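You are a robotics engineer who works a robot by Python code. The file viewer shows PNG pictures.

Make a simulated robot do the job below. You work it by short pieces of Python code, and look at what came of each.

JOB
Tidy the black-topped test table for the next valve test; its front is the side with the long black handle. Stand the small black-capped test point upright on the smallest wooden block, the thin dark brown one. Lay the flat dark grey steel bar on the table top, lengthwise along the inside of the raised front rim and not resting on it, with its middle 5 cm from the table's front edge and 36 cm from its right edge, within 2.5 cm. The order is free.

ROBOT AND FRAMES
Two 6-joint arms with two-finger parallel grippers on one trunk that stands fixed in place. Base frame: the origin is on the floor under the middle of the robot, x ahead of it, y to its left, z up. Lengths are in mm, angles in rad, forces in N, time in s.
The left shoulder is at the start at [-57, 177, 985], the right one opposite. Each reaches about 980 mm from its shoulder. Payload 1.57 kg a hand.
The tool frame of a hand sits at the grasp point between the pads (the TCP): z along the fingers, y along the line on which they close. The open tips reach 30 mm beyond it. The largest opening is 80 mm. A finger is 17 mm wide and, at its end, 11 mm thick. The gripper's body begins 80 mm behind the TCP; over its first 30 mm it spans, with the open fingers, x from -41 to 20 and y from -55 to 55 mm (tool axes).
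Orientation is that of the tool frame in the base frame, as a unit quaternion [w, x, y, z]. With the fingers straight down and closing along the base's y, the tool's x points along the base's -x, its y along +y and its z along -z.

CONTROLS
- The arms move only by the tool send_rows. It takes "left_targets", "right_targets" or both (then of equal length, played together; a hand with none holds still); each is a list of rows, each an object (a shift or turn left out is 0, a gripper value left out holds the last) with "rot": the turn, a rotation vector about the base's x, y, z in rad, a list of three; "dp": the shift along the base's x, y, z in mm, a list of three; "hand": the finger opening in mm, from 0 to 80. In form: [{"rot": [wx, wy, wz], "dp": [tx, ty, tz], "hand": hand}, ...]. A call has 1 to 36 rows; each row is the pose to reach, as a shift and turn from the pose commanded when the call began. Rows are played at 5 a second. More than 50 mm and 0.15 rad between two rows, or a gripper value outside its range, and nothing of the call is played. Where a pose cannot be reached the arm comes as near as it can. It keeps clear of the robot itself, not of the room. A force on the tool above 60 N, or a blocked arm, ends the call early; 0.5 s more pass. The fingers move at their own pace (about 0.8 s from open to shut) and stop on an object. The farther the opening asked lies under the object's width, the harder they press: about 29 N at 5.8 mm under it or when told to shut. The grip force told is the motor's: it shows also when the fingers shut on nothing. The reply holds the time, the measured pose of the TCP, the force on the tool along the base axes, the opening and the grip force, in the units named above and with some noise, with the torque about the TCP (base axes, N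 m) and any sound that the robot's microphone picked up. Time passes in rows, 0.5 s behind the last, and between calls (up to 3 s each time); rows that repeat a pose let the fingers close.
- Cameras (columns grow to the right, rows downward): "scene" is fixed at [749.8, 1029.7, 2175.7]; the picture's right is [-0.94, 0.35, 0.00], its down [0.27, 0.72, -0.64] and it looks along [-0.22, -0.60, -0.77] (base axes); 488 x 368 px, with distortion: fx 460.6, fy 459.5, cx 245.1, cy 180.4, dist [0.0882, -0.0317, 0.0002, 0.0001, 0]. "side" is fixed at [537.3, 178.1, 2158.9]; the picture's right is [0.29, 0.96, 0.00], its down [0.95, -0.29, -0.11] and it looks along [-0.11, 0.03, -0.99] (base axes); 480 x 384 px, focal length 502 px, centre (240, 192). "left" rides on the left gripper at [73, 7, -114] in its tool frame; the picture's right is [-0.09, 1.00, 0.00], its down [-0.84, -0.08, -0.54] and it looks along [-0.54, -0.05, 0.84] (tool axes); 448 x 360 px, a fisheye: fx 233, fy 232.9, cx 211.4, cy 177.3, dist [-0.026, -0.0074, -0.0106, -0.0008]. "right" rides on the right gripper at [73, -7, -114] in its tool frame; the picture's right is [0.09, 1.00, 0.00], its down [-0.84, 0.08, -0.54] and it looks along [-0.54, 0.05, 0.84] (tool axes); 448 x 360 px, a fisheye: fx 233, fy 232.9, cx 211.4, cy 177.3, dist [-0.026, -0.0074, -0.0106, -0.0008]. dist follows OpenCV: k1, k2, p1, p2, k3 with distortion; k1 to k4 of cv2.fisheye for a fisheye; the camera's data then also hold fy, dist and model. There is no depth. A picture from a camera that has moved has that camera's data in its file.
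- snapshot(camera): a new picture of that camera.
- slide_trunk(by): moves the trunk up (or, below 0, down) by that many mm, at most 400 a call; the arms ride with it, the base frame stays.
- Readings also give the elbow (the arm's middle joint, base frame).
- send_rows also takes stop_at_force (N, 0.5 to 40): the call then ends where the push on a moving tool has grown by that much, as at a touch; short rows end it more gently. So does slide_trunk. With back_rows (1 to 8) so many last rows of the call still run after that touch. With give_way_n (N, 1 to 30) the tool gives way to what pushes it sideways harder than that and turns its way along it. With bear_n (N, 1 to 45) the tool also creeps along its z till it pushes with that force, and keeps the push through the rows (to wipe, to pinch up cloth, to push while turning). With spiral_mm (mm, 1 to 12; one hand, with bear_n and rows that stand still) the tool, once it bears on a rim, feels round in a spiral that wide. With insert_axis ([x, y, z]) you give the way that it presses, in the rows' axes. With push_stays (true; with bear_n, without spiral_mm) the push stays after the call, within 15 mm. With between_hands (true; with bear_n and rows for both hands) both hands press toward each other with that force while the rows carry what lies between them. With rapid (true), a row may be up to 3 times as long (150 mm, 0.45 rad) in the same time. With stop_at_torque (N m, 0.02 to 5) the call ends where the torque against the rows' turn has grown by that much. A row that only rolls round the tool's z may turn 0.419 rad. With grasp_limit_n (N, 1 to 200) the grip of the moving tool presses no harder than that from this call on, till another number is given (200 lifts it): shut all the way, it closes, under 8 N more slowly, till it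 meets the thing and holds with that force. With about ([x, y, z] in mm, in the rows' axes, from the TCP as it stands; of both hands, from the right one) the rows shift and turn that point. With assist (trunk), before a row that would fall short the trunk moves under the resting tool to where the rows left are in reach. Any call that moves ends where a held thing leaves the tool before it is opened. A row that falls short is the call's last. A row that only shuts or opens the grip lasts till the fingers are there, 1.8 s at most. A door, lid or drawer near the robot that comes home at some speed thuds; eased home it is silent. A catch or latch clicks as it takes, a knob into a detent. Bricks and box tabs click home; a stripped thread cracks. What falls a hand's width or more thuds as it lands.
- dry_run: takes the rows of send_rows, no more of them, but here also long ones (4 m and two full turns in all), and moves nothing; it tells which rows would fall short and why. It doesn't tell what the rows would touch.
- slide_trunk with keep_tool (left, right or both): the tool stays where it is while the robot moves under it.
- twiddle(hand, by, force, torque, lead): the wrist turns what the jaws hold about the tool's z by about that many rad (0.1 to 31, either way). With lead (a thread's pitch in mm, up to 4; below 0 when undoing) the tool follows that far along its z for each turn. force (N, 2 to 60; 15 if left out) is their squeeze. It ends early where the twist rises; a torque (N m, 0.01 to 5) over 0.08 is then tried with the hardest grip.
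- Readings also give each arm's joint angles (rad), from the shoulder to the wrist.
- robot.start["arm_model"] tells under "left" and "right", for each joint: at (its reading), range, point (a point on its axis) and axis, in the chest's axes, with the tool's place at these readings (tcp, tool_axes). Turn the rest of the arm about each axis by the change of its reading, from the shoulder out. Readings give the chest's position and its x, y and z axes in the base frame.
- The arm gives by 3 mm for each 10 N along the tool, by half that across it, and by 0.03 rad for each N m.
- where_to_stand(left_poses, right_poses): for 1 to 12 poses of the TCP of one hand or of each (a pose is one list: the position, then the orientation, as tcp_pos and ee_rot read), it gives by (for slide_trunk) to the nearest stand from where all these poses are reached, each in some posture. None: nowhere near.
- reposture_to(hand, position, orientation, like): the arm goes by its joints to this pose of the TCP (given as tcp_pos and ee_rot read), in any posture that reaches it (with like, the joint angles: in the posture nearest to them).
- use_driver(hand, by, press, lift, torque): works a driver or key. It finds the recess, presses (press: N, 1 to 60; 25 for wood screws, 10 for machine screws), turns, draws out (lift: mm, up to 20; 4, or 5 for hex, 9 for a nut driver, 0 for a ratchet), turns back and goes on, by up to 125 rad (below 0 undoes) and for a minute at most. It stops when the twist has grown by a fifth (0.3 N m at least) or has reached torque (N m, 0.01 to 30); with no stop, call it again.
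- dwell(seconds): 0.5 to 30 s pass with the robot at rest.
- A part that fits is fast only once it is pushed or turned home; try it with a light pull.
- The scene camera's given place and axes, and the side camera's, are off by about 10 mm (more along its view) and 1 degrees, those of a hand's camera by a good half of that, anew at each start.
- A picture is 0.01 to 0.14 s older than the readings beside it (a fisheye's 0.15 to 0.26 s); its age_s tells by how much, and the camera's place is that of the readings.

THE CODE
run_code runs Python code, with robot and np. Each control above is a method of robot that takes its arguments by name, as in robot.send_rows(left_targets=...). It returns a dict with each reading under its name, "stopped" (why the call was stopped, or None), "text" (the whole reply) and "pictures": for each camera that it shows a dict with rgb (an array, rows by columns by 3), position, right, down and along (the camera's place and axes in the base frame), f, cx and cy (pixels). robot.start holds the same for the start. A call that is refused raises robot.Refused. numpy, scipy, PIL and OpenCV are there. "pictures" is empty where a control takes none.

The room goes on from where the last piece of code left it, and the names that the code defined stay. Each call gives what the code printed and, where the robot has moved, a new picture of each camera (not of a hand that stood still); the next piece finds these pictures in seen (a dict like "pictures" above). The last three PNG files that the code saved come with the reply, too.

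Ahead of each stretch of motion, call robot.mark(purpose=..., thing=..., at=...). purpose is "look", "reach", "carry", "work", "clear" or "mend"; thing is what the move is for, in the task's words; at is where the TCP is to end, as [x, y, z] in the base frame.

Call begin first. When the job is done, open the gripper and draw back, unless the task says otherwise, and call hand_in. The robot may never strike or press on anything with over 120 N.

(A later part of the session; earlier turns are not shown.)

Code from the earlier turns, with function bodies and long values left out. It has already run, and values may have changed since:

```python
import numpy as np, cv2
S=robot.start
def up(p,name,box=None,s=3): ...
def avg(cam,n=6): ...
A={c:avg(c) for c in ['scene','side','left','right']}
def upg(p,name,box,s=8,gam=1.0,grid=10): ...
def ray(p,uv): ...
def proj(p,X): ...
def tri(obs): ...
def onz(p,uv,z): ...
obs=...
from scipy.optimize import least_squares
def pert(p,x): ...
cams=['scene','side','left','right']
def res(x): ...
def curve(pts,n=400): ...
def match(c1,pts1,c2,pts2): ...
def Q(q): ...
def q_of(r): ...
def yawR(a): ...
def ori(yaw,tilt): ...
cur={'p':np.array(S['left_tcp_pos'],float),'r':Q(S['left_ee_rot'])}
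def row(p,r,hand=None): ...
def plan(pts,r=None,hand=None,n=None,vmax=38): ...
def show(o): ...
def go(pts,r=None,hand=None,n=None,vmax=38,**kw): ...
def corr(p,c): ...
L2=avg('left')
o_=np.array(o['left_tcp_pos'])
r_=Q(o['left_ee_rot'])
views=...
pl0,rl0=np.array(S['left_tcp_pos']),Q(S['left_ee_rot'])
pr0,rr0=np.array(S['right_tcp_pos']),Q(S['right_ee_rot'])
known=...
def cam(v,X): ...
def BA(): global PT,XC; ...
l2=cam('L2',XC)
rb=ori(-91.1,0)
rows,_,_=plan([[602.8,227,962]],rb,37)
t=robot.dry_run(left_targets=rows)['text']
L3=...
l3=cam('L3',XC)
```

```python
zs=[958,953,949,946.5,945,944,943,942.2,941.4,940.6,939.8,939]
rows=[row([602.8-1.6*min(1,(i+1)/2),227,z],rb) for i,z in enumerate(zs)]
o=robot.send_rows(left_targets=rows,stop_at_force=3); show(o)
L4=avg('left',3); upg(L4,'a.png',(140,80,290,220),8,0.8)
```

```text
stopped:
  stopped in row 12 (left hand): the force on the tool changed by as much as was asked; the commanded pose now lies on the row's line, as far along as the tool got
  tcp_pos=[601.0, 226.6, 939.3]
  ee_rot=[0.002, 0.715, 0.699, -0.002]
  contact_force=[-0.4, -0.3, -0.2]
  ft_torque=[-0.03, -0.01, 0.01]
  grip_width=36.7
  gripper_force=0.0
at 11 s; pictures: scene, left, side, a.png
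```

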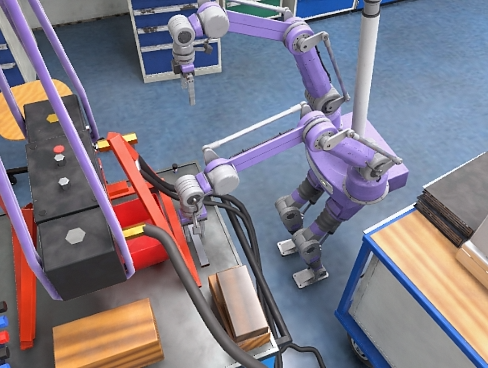

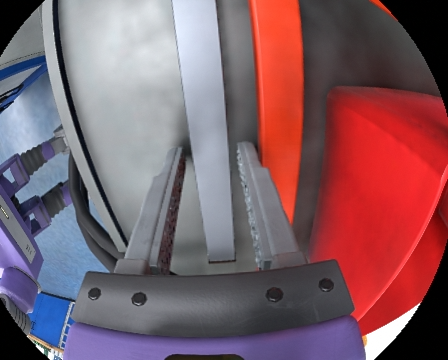

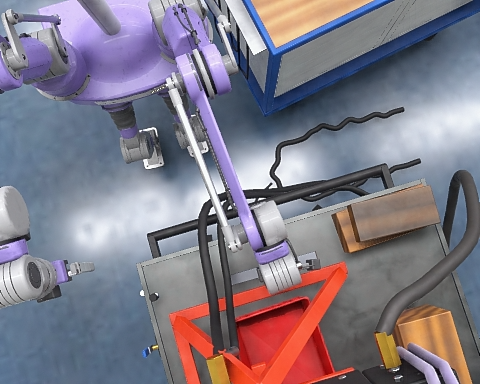

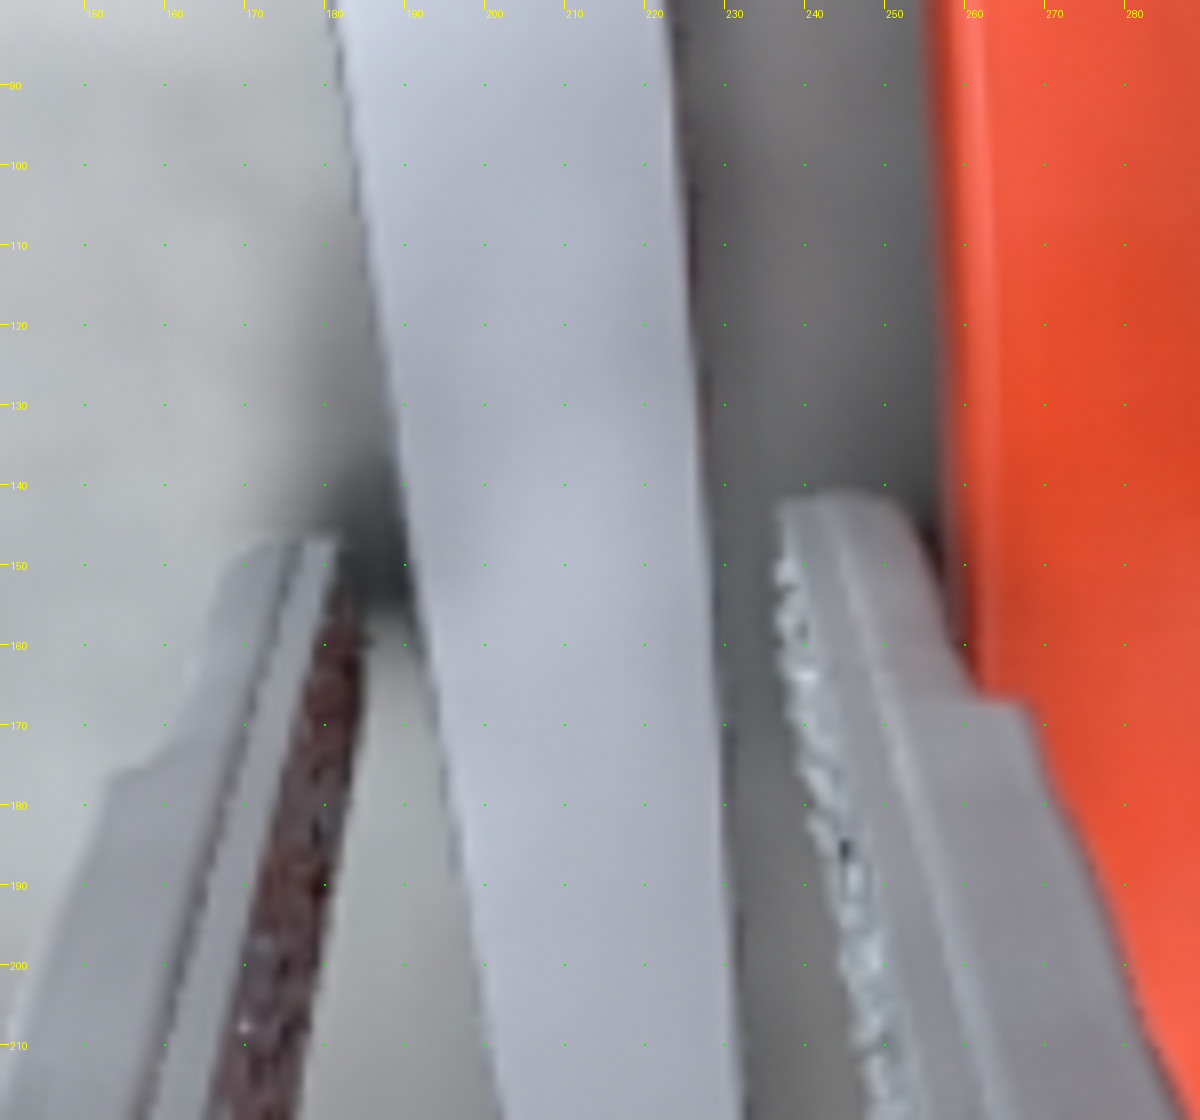

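```python
cur['p']=np.array([601.2,227,939.3])
o=robot.send_rows(left_targets=[row([601.2,227,939.9],rb,0)]*3); cur['p']=np.array([601.2,227,939.9]); cur['h']=0; show(o)
```

```text
stopped:
  None
  tcp_pos=[601.1, 226.6, 939.4]
  ee_rot=[0.002, 0.715, 0.699, -0.002]
  contact_force=[0.2, -0.6, 1.2]
  ft_torque=[0.02, 0.0, -0.01]
  grip_width=24.5
  gripper_force=29.1
at 12 s; pictures: scene, left, side
```

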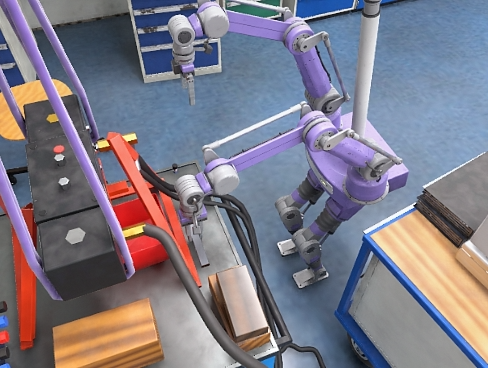

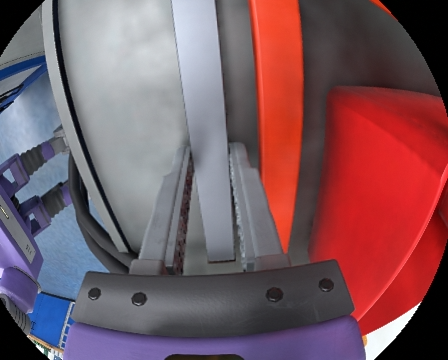

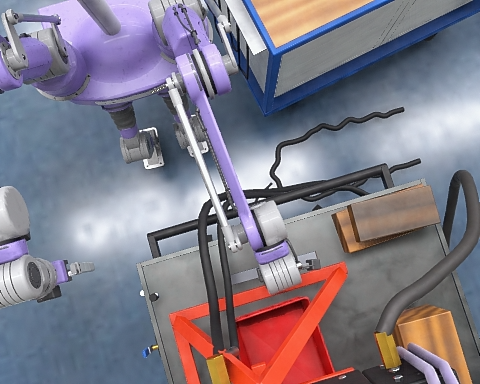

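```python
robot.mark(purpose='carry',thing='flat dark grey steel bar',at=[547.5,269,939.5])
rp=ori(-90.2,0)
o=go([[599,231,951],[575,256,954],[550,268,950],[547.5,269,944]],rp,n=10)
L5=avg('left',3); upg(L5,'a.png',(0,0,448,360),3,0.8,20)
```

```text
stopped:
  None
  tcp_pos=[546.4, 269.3, 944.6]
  ee_rot=[0.002, 0.708, 0.706, -0.003]
  contact_force=[-0.2, -0.4, -4.6]
  ft_torque=[-0.03, 0.0, 0.0]
  grip_width=24.5
  gripper_force=28.8
at 14 s; pictures: scene, left, side, a.png
```

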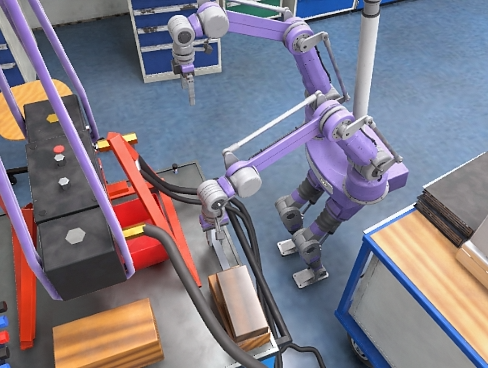

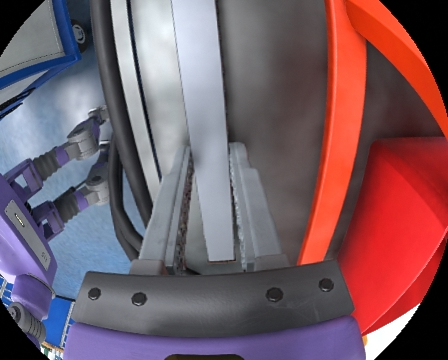

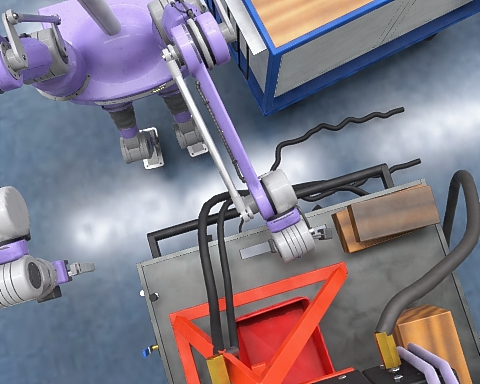

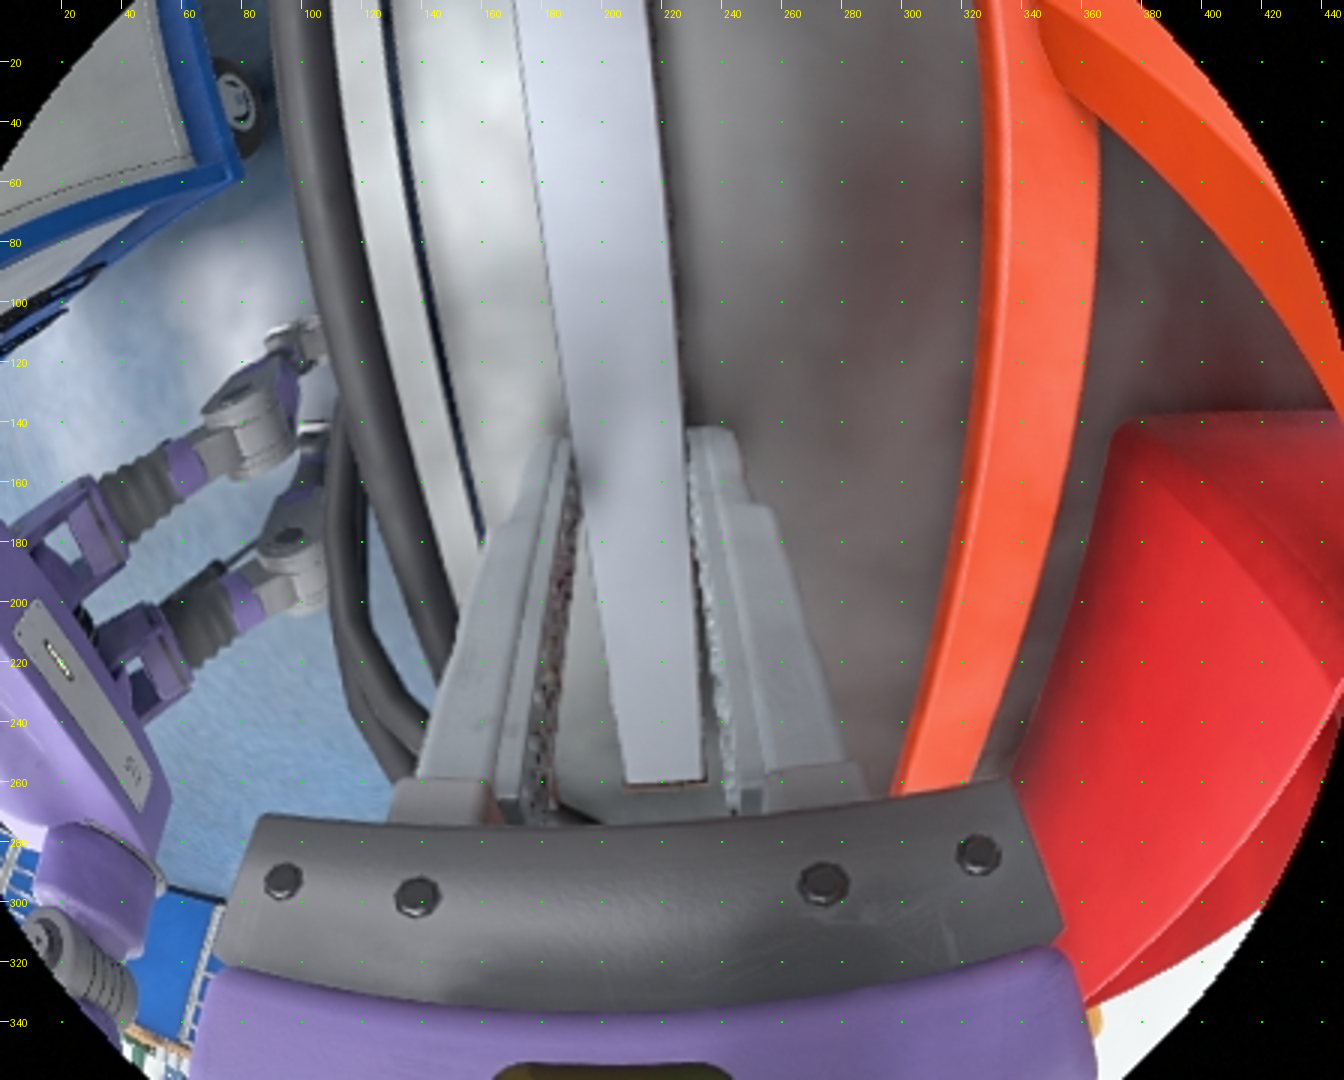

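```python
l5=cam((L5,'left'),XC)
for uv in [(110.5,20),(123,100),(143,180)]: print(uv,onz(l5,uv,913.5))
o=go([[548,269,939.0]],n=3)
if not o['stopped'] and o['left_contact_force'][2]>-2.5:
    robot.mark(purpose='clear',thing='flat dark grey steel bar',at=[548,269,939.0])
    o=robot.send_rows(left_targets=[row([548,269,939.6],rp,44)]*2); cur['h']=44; cur['p']=np.array([548,269,939.6]); show(o)
rg=ori(-25,15); zg=rg.apply([0,0,1]); capc=np.array([587.7,-69.1,934])
pre=capc-zg*75; print(pre)
path=[[547,266,985],[546,225,1045],[548,110,1068],[554,10,1055],pre]
rows,_,_=plan(path,rg,44); print(len(rows),robot.dry_run(left_targets=rows+[row(capc-zg*16,rg)])['text'])
for r in rows[:8]: print(np.round(r['dp'],1),np.round(r['rot'],3))
```

```text
(110.5, 20) [494.6 371.6 913.5]
(123, 100) [493.8 315.5 913.5]
(143, 180) [493.2 252.1 913.5]
stopped:
  None
  tcp_pos=[547.1, 269.1, 940.6]
  ee_rot=[0.002, 0.709, 0.706, -0.003]
  contact_force=[0.0, 0.0, -3.5]
  ft_torque=[0.21, 0.01, -0.03]
  grip_width=24.5
  gripper_force=29.1
[ 570.1072713   -60.89637588 1006.44443697]
18 every row is in reach
[-0.1  0.1  3.3] [-0.002 -0.001  0.009]
[-0.3  0.2 12.9] [-0.007 -0.004  0.034]
[-0.6 -0.3 28.6] [-0.016 -0.01   0.076]
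[-1.1 -3.9 49.5] [-0.027 -0.017  0.132]
[ -1.6 -14.6  73.9] [-0.042 -0.026  0.202]
[ -1.9 -34.1  98. ] [-0.058 -0.037  0.283]
[ -1.9 -61.9 116.1] [-0.077 -0.049  0.372]
[ -1.4 -95.9 125.7] [-0.096 -0.061  0.467]
at 15 s; pictures: scene, left, side
```

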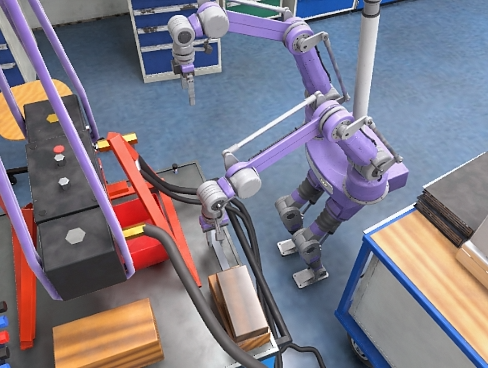

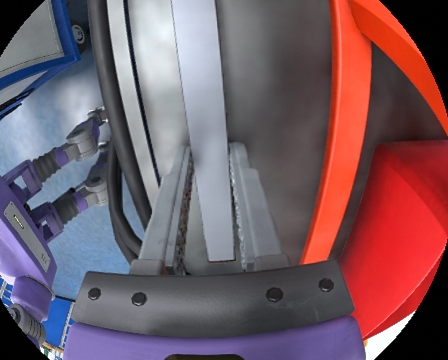

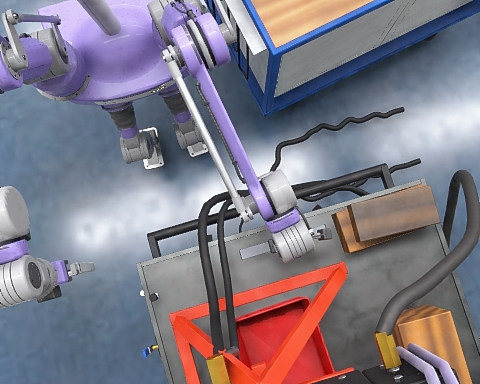

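```python
o=robot.send_rows(left_targets=[row([547.6,269,937.8],rp)]); cur['p']=np.array([547.6,269,937.8]); show(o)
robot.mark(purpose='clear',thing='flat dark grey steel bar',at=[547.6,269,938])
o=robot.send_rows(left_targets=[row([547.6,269,937.8],rp,44)]); cur['h']=44; show(o)
```

```text
stopped:
  None
  tcp_pos=[547.1, 269.1, 940.6]
  ee_rot=[0.002, 0.709, 0.706, -0.003]
  contact_force=[0.1, 0.3, 0.2]
  ft_torque=[-0.06, 0.01, 0.01]
  grip_width=24.5
  gripper_force=28.8
stopped:
  None
  tcp_pos=[547.4, 269.3, 940.8]
  ee_rot=[0.002, 0.709, 0.706, -0.003]
  contact_force=[0.8, 0.0, 0.0]
  ft_torque=[-0.01, -0.02, -0.02]
  grip_width=43.6
  gripper_force=0.0
at 16 s; pictures: scene, left, side
```

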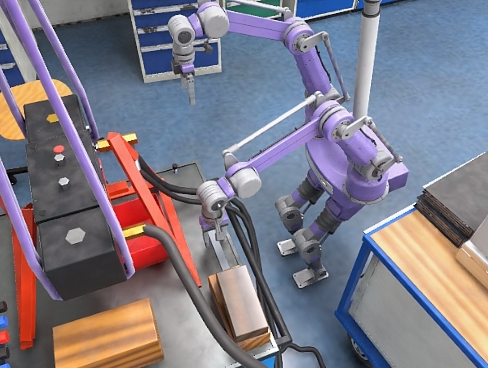

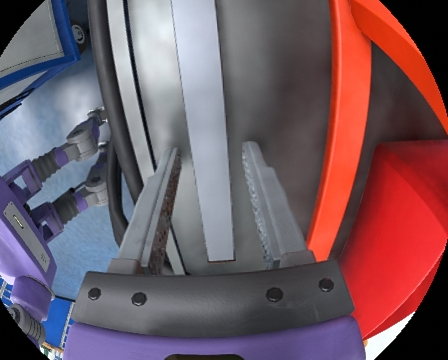

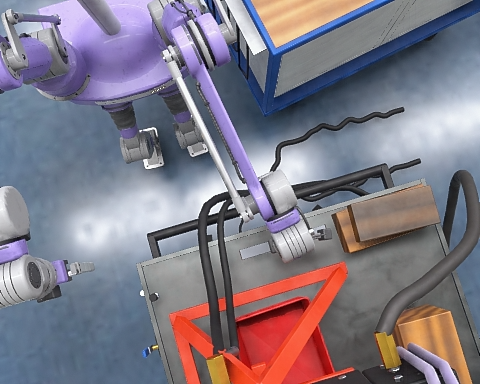

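```python
robot.mark(purpose='reach',thing='small black-capped test point',at=(capc-zg*16).round(1).tolist())
o=go(path,rg,44)
L6=avg('left');S6=avg('scene');D6=avg('side');R6=avg('right')
upg(L6,'a.png',(150,70,280,200),9,0.8); upg(D6,'b.png',(120,160,440,340),4,0.8); upg(R6,'c.png',(200,40,448,300),4,0.8)
```

```text
stopped:
  None
  tcp_pos=[569.4, -61.5, 1007.0]
  ee_rot=[0.128, 0.215, 0.968, -0.029]
  contact_force=[0.2, 1.0, -0.2]
  ft_torque=[0.03, -0.03, 0.03]
  grip_width=43.6
  gripper_force=0.2
at 20 s; pictures: scene, left, side, a.png, b.png, c.png
```

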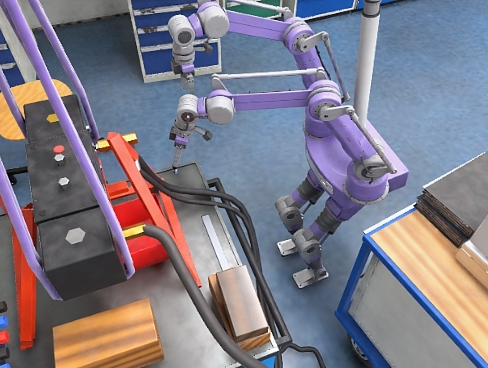

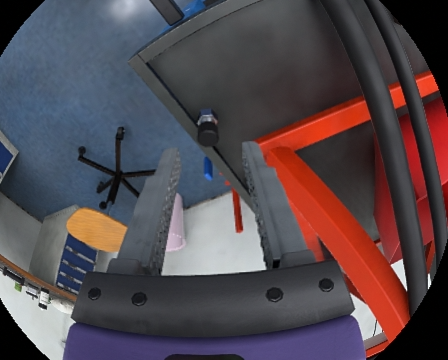

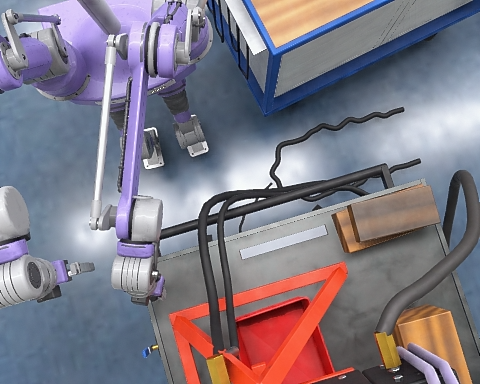

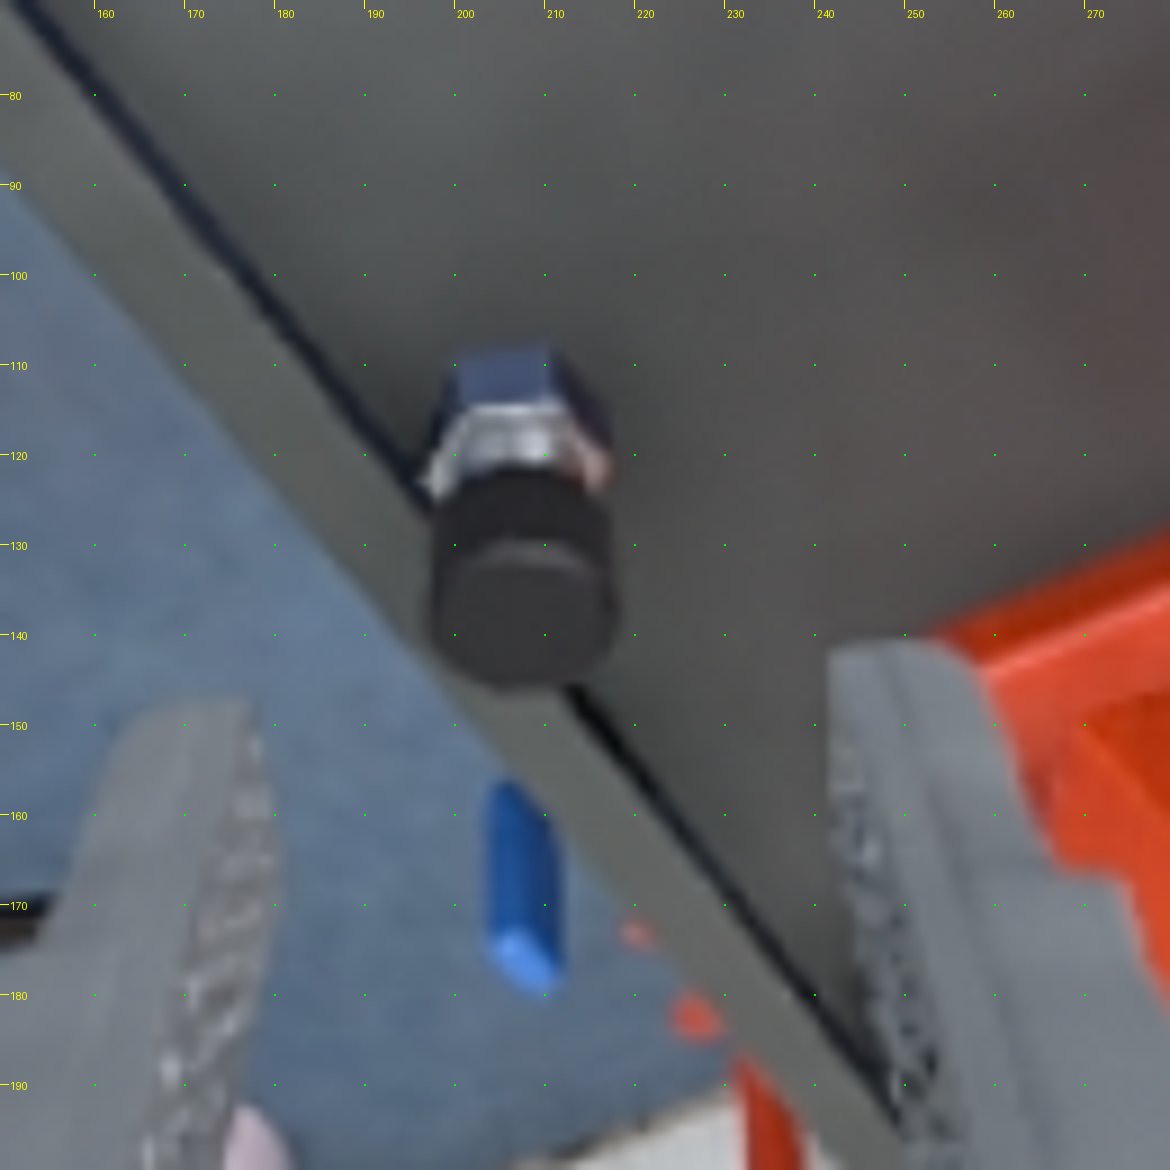

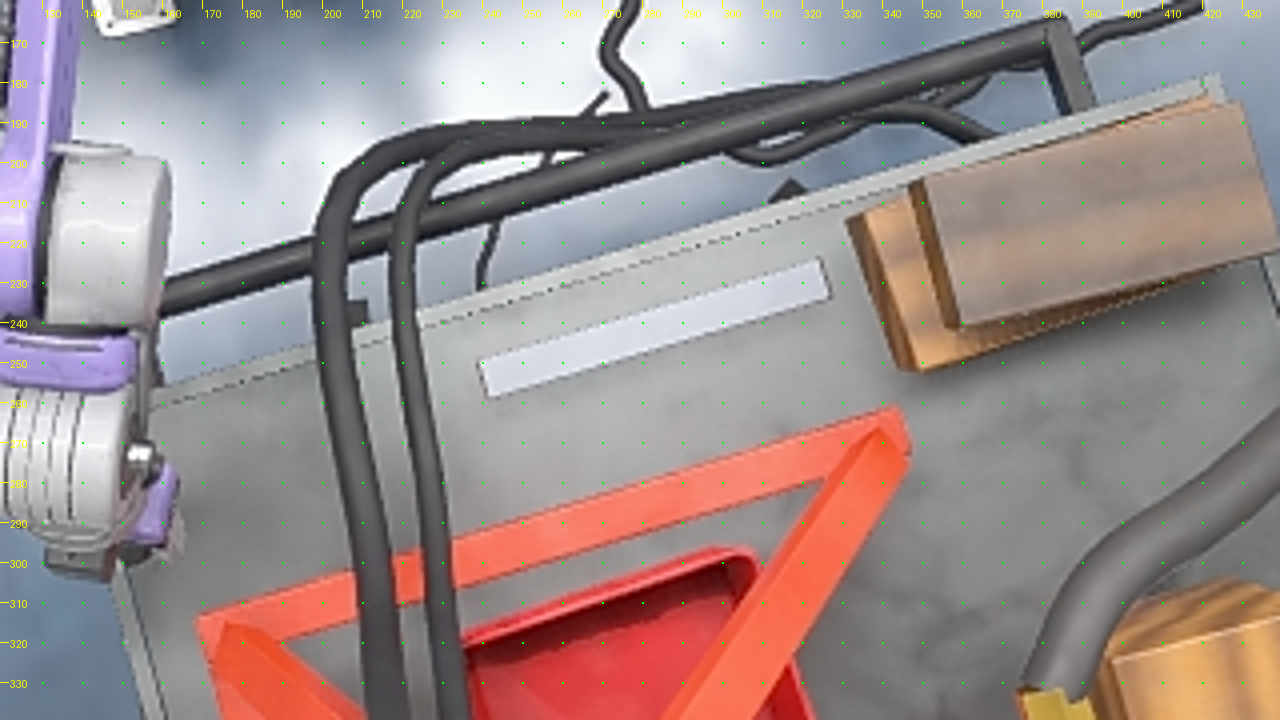

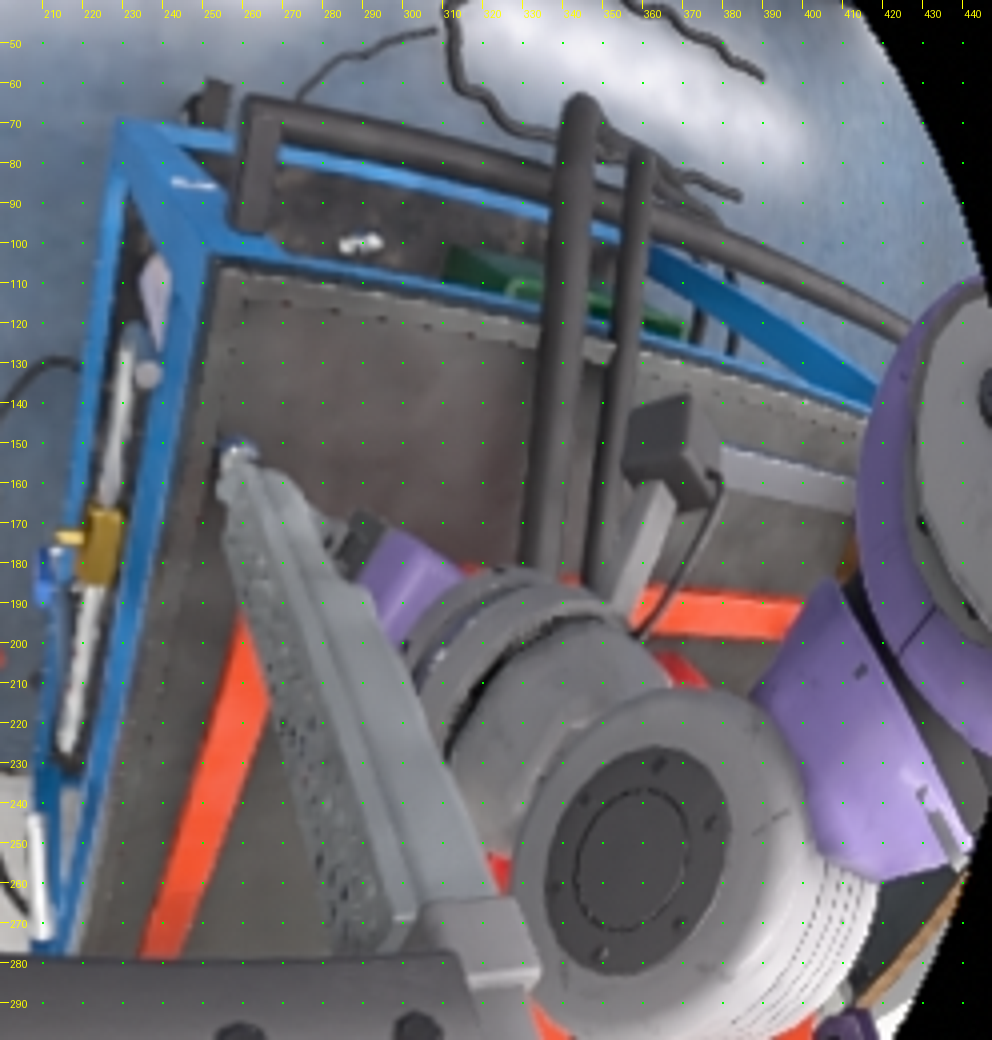

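```python
views['L6']=(L6,'left'); l6=cam('L6',XC); sd=cam('side',XC); sc=cam('scene',XC); l0=cam('left',XC)
cs=np.array([onz(sd,uv,919.5) for uv in [(239,249.5),(241.7,259),(324.7,223.5),(327.5,233.3)]]); print(cs,cs.mean(0),cs.mean(0)-PT['FR'])
print('cap',tri([(l6,(207.7,138)),(sc,(174.2,165.2)),(sd,(152.7,297)),(l0,(89.3,166.4))]))
for z in (940,943,946): print(onz(l6,(207.7,138),z), np.linalg.norm(onz(l6,(197,138.8),z)-onz(l6,(218.3,137.2),z)))
a,b=onz(l6,(200.3,108.5),910),onz(l6,(210.5,107.5),910); print(a,b,np.linalg.norm(a-b))
print('FR',onz(l6,(128.5,62),913.5))
```

```text
[[538.1 159.5 919.5]
 [562.1 159.4 919.5]
 [536.3 379.5 919.5]
 [561.1 379.  919.5]] [549.4  269.35 919.5 ] [ 50.9  362.45   6.5 ]
cap (array([587.9, -70.7, 942.2]), [[2.6, -1.8], [-0.3, -0.2], [-0.6, -0.0], [-0.3, -0.2]])
[589.9 -74.5 940. ] 18.427153876819933
[587.8 -73.3 943. ] 18.023595645708475
[585.8 -72.1 946. ] 17.71016657177455
[576.3 -74.  910. ] [580.3 -65.3 910. ] 9.575489543621257
FR [500.7 -98.  913.5]
at 20 s; pictures: none, as the robot has not moved
```

```python
capc=np.array([587.3,-72.3,936.5]); g=capc-zg*18.5
robot.mark(purpose='reach',thing='small black-capped test point',at=g.round(1).tolist())
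o=go([g],rg,n=6)
L7=avg('left',4); upg(L7,'a.png',(150,100,280,220),9,0.8)
l7=cam((L7,'left'),XC); print(proj(l7,[[587,-72.6,943.5],[587,-72.6,910]]))
```

```text
stopped:
  None
  tcp_pos=[582.5, -71.0, 954.6]
  ee_rot=[0.128, 0.216, 0.968, -0.029]
  contact_force=[-1.0, -0.7, 1.0]
  ft_torque=[0.06, 0.0, 0.0]
  grip_width=43.6
  gripper_force=0.1
[[209.91709446 170.96826274]
 [209.00919162 137.86882791]]
at 22 s; pictures: scene, left, side, a.png
```

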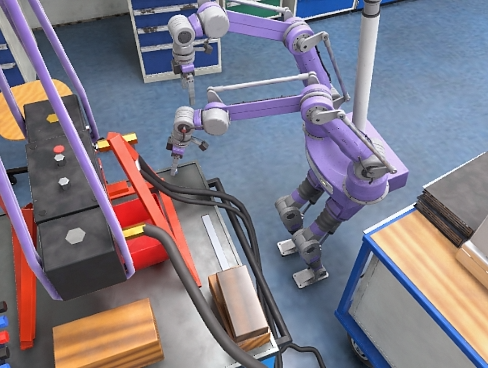

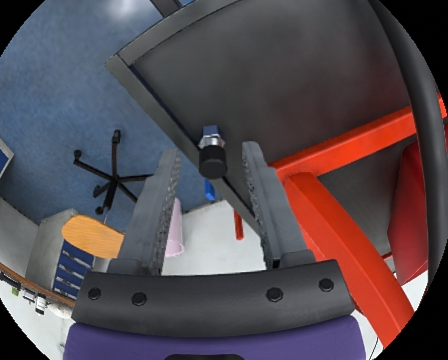

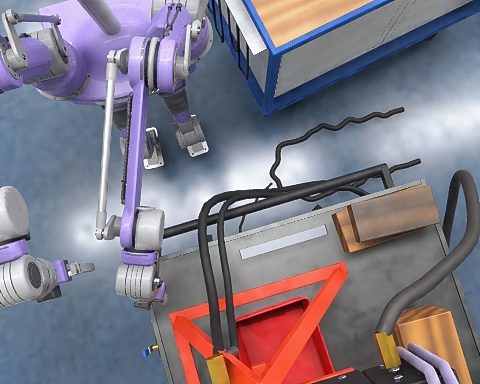

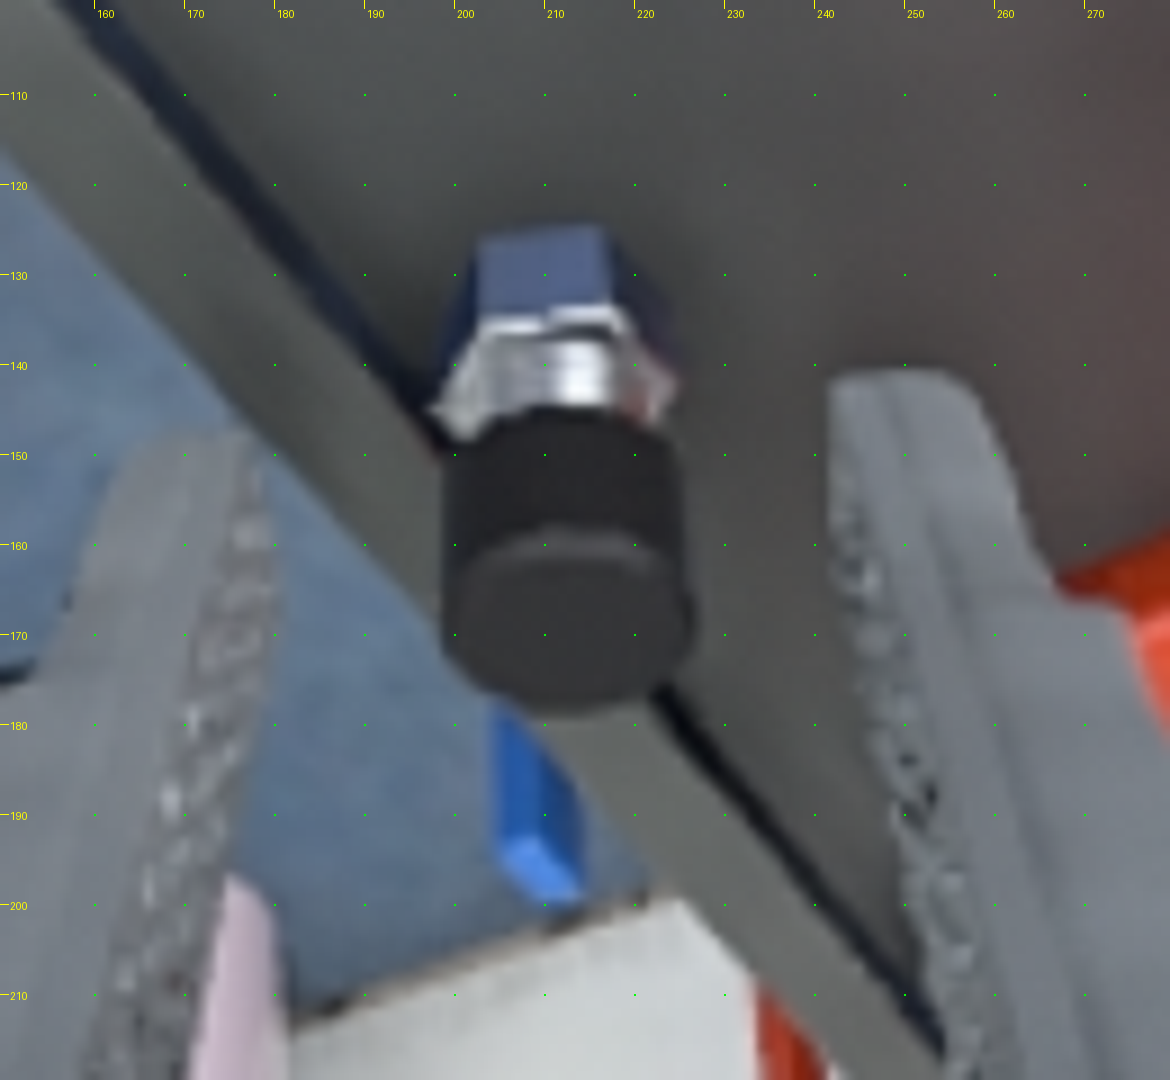

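```python
g2=g+np.array([-0.4,1.2,0])
o=robot.send_rows(left_targets=[row(g2,rg,30),row(g2,rg,0)],grasp_limit_n=18); cur['p']=g2; cur['h']=0; show(o)
og=o
L8=avg('left',4); upg(L8,'a.png',(150,100,280,220),9,0.8)
rq=ori(25,15); zq=rq.apply([0,0,1])
bc=np.mean([PT[k] for k in ['b_fr','b_br','b_fl','b_bl']],0); print(bc)
cp=np.array([556,508,936.5+(1021.5-910.3)]); pq=cp-zq*18.5; print(pq)
path2=[g2+[-6,5,45],[555,-5,1062],[545,150,1095],[543,340,1108],[548,470,1103],pq+[0,0,12]]
rows,_,_=plan(path2,rq,vmax=42); print(len(rows),robot.dry_run(left_targets=rows+[row(pq-[0,0,5],rq),row(pq-zq*70,rq)])['text'])
for r in rows: print(np.round(cur['p']+r['dp'],0))
```

```text
stopped:
  None
  tcp_pos=[582.8, -69.8, 953.8]
  ee_rot=[0.128, 0.216, 0.968, -0.029]
  contact_force=[-0.3, 0.1, 0.1]
  ft_torque=[-0.02, 0.01, 0.01]
  grip_width=17.8
  gripper_force=17.2
[ 557.875  522.1   1022.275]
[ 551.66046025  505.97643938 1065.56962779]
25 every row is in reach
[582. -69. 957.]
[581. -69. 965.]
[580. -68. 978.]
[577. -65. 995.]
[ 573.  -57. 1014.]
[ 566.  -42. 1035.]
[ 558.  -18. 1054.]
[ 552.   12. 1070.]
[ 547.   46. 1082.]
[ 545.   84. 1089.]
[ 545.  124. 1093.]
[ 545.  165. 1096.]
[ 544.  206. 1098.]
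[ 544.  246. 1100.]
[ 543.  286. 1103.]
[ 543.  325. 1106.]
[ 543.  363. 1111.]
[ 544.  398. 1114.]
[ 545.  428. 1114.]
[ 547.  453. 1109.]
[ 548.  473. 1101.]
[ 550.  488. 1092.]
[ 551.  498. 1084.]
[ 551.  504. 1079.]
[ 552.  506. 1078.]
at 23 s; pictures: scene, left, side, a.png
```

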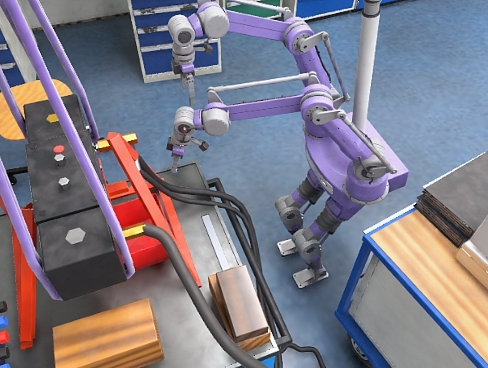

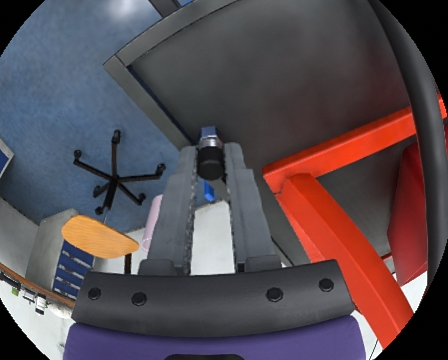

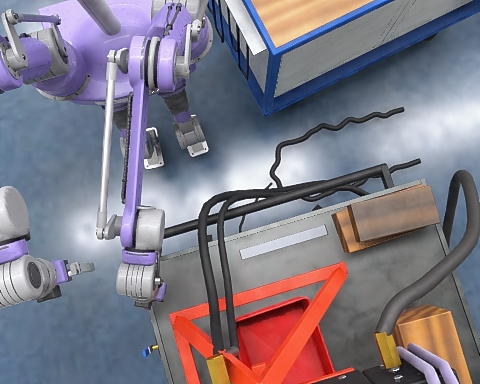

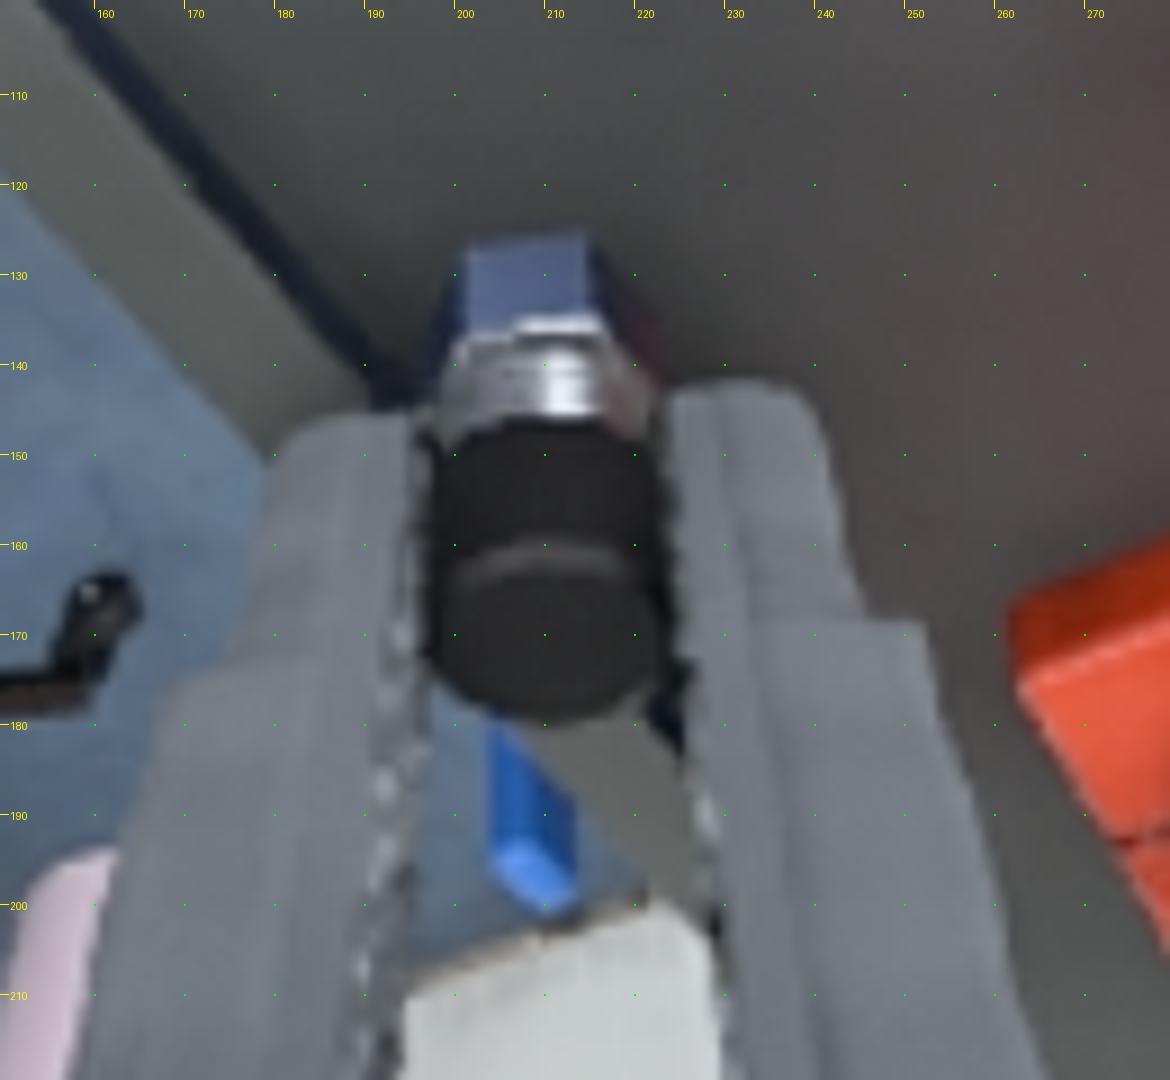

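```python
robot.mark(purpose='carry',thing='small black-capped test point',at=pq.round(1).tolist())
o=go(path2,rq,vmax=42)
L9=avg('left');S9=avg('scene');D9=avg('side')
upg(L9,'a.png',(0,0,448,360),3,0.8,20); upg(S9,'b.png',(195,240,295,350),9,0.9); upg(L9,'c.png',(150,100,280,220),9,0.8)
```

```text
stopped:
  None
  tcp_pos=[550.7, 505.1, 1077.1]
  ee_rot=[0.13, -0.214, 0.968, 0.028]
  contact_force=[0.0, 0.9, -0.7]
  ft_torque=[0.02, 0.0, 0.01]
  grip_width=17.8
  gripper_force=16.6
at 29 s; pictures: scene, left, side, a.png, b.png, c.png
```

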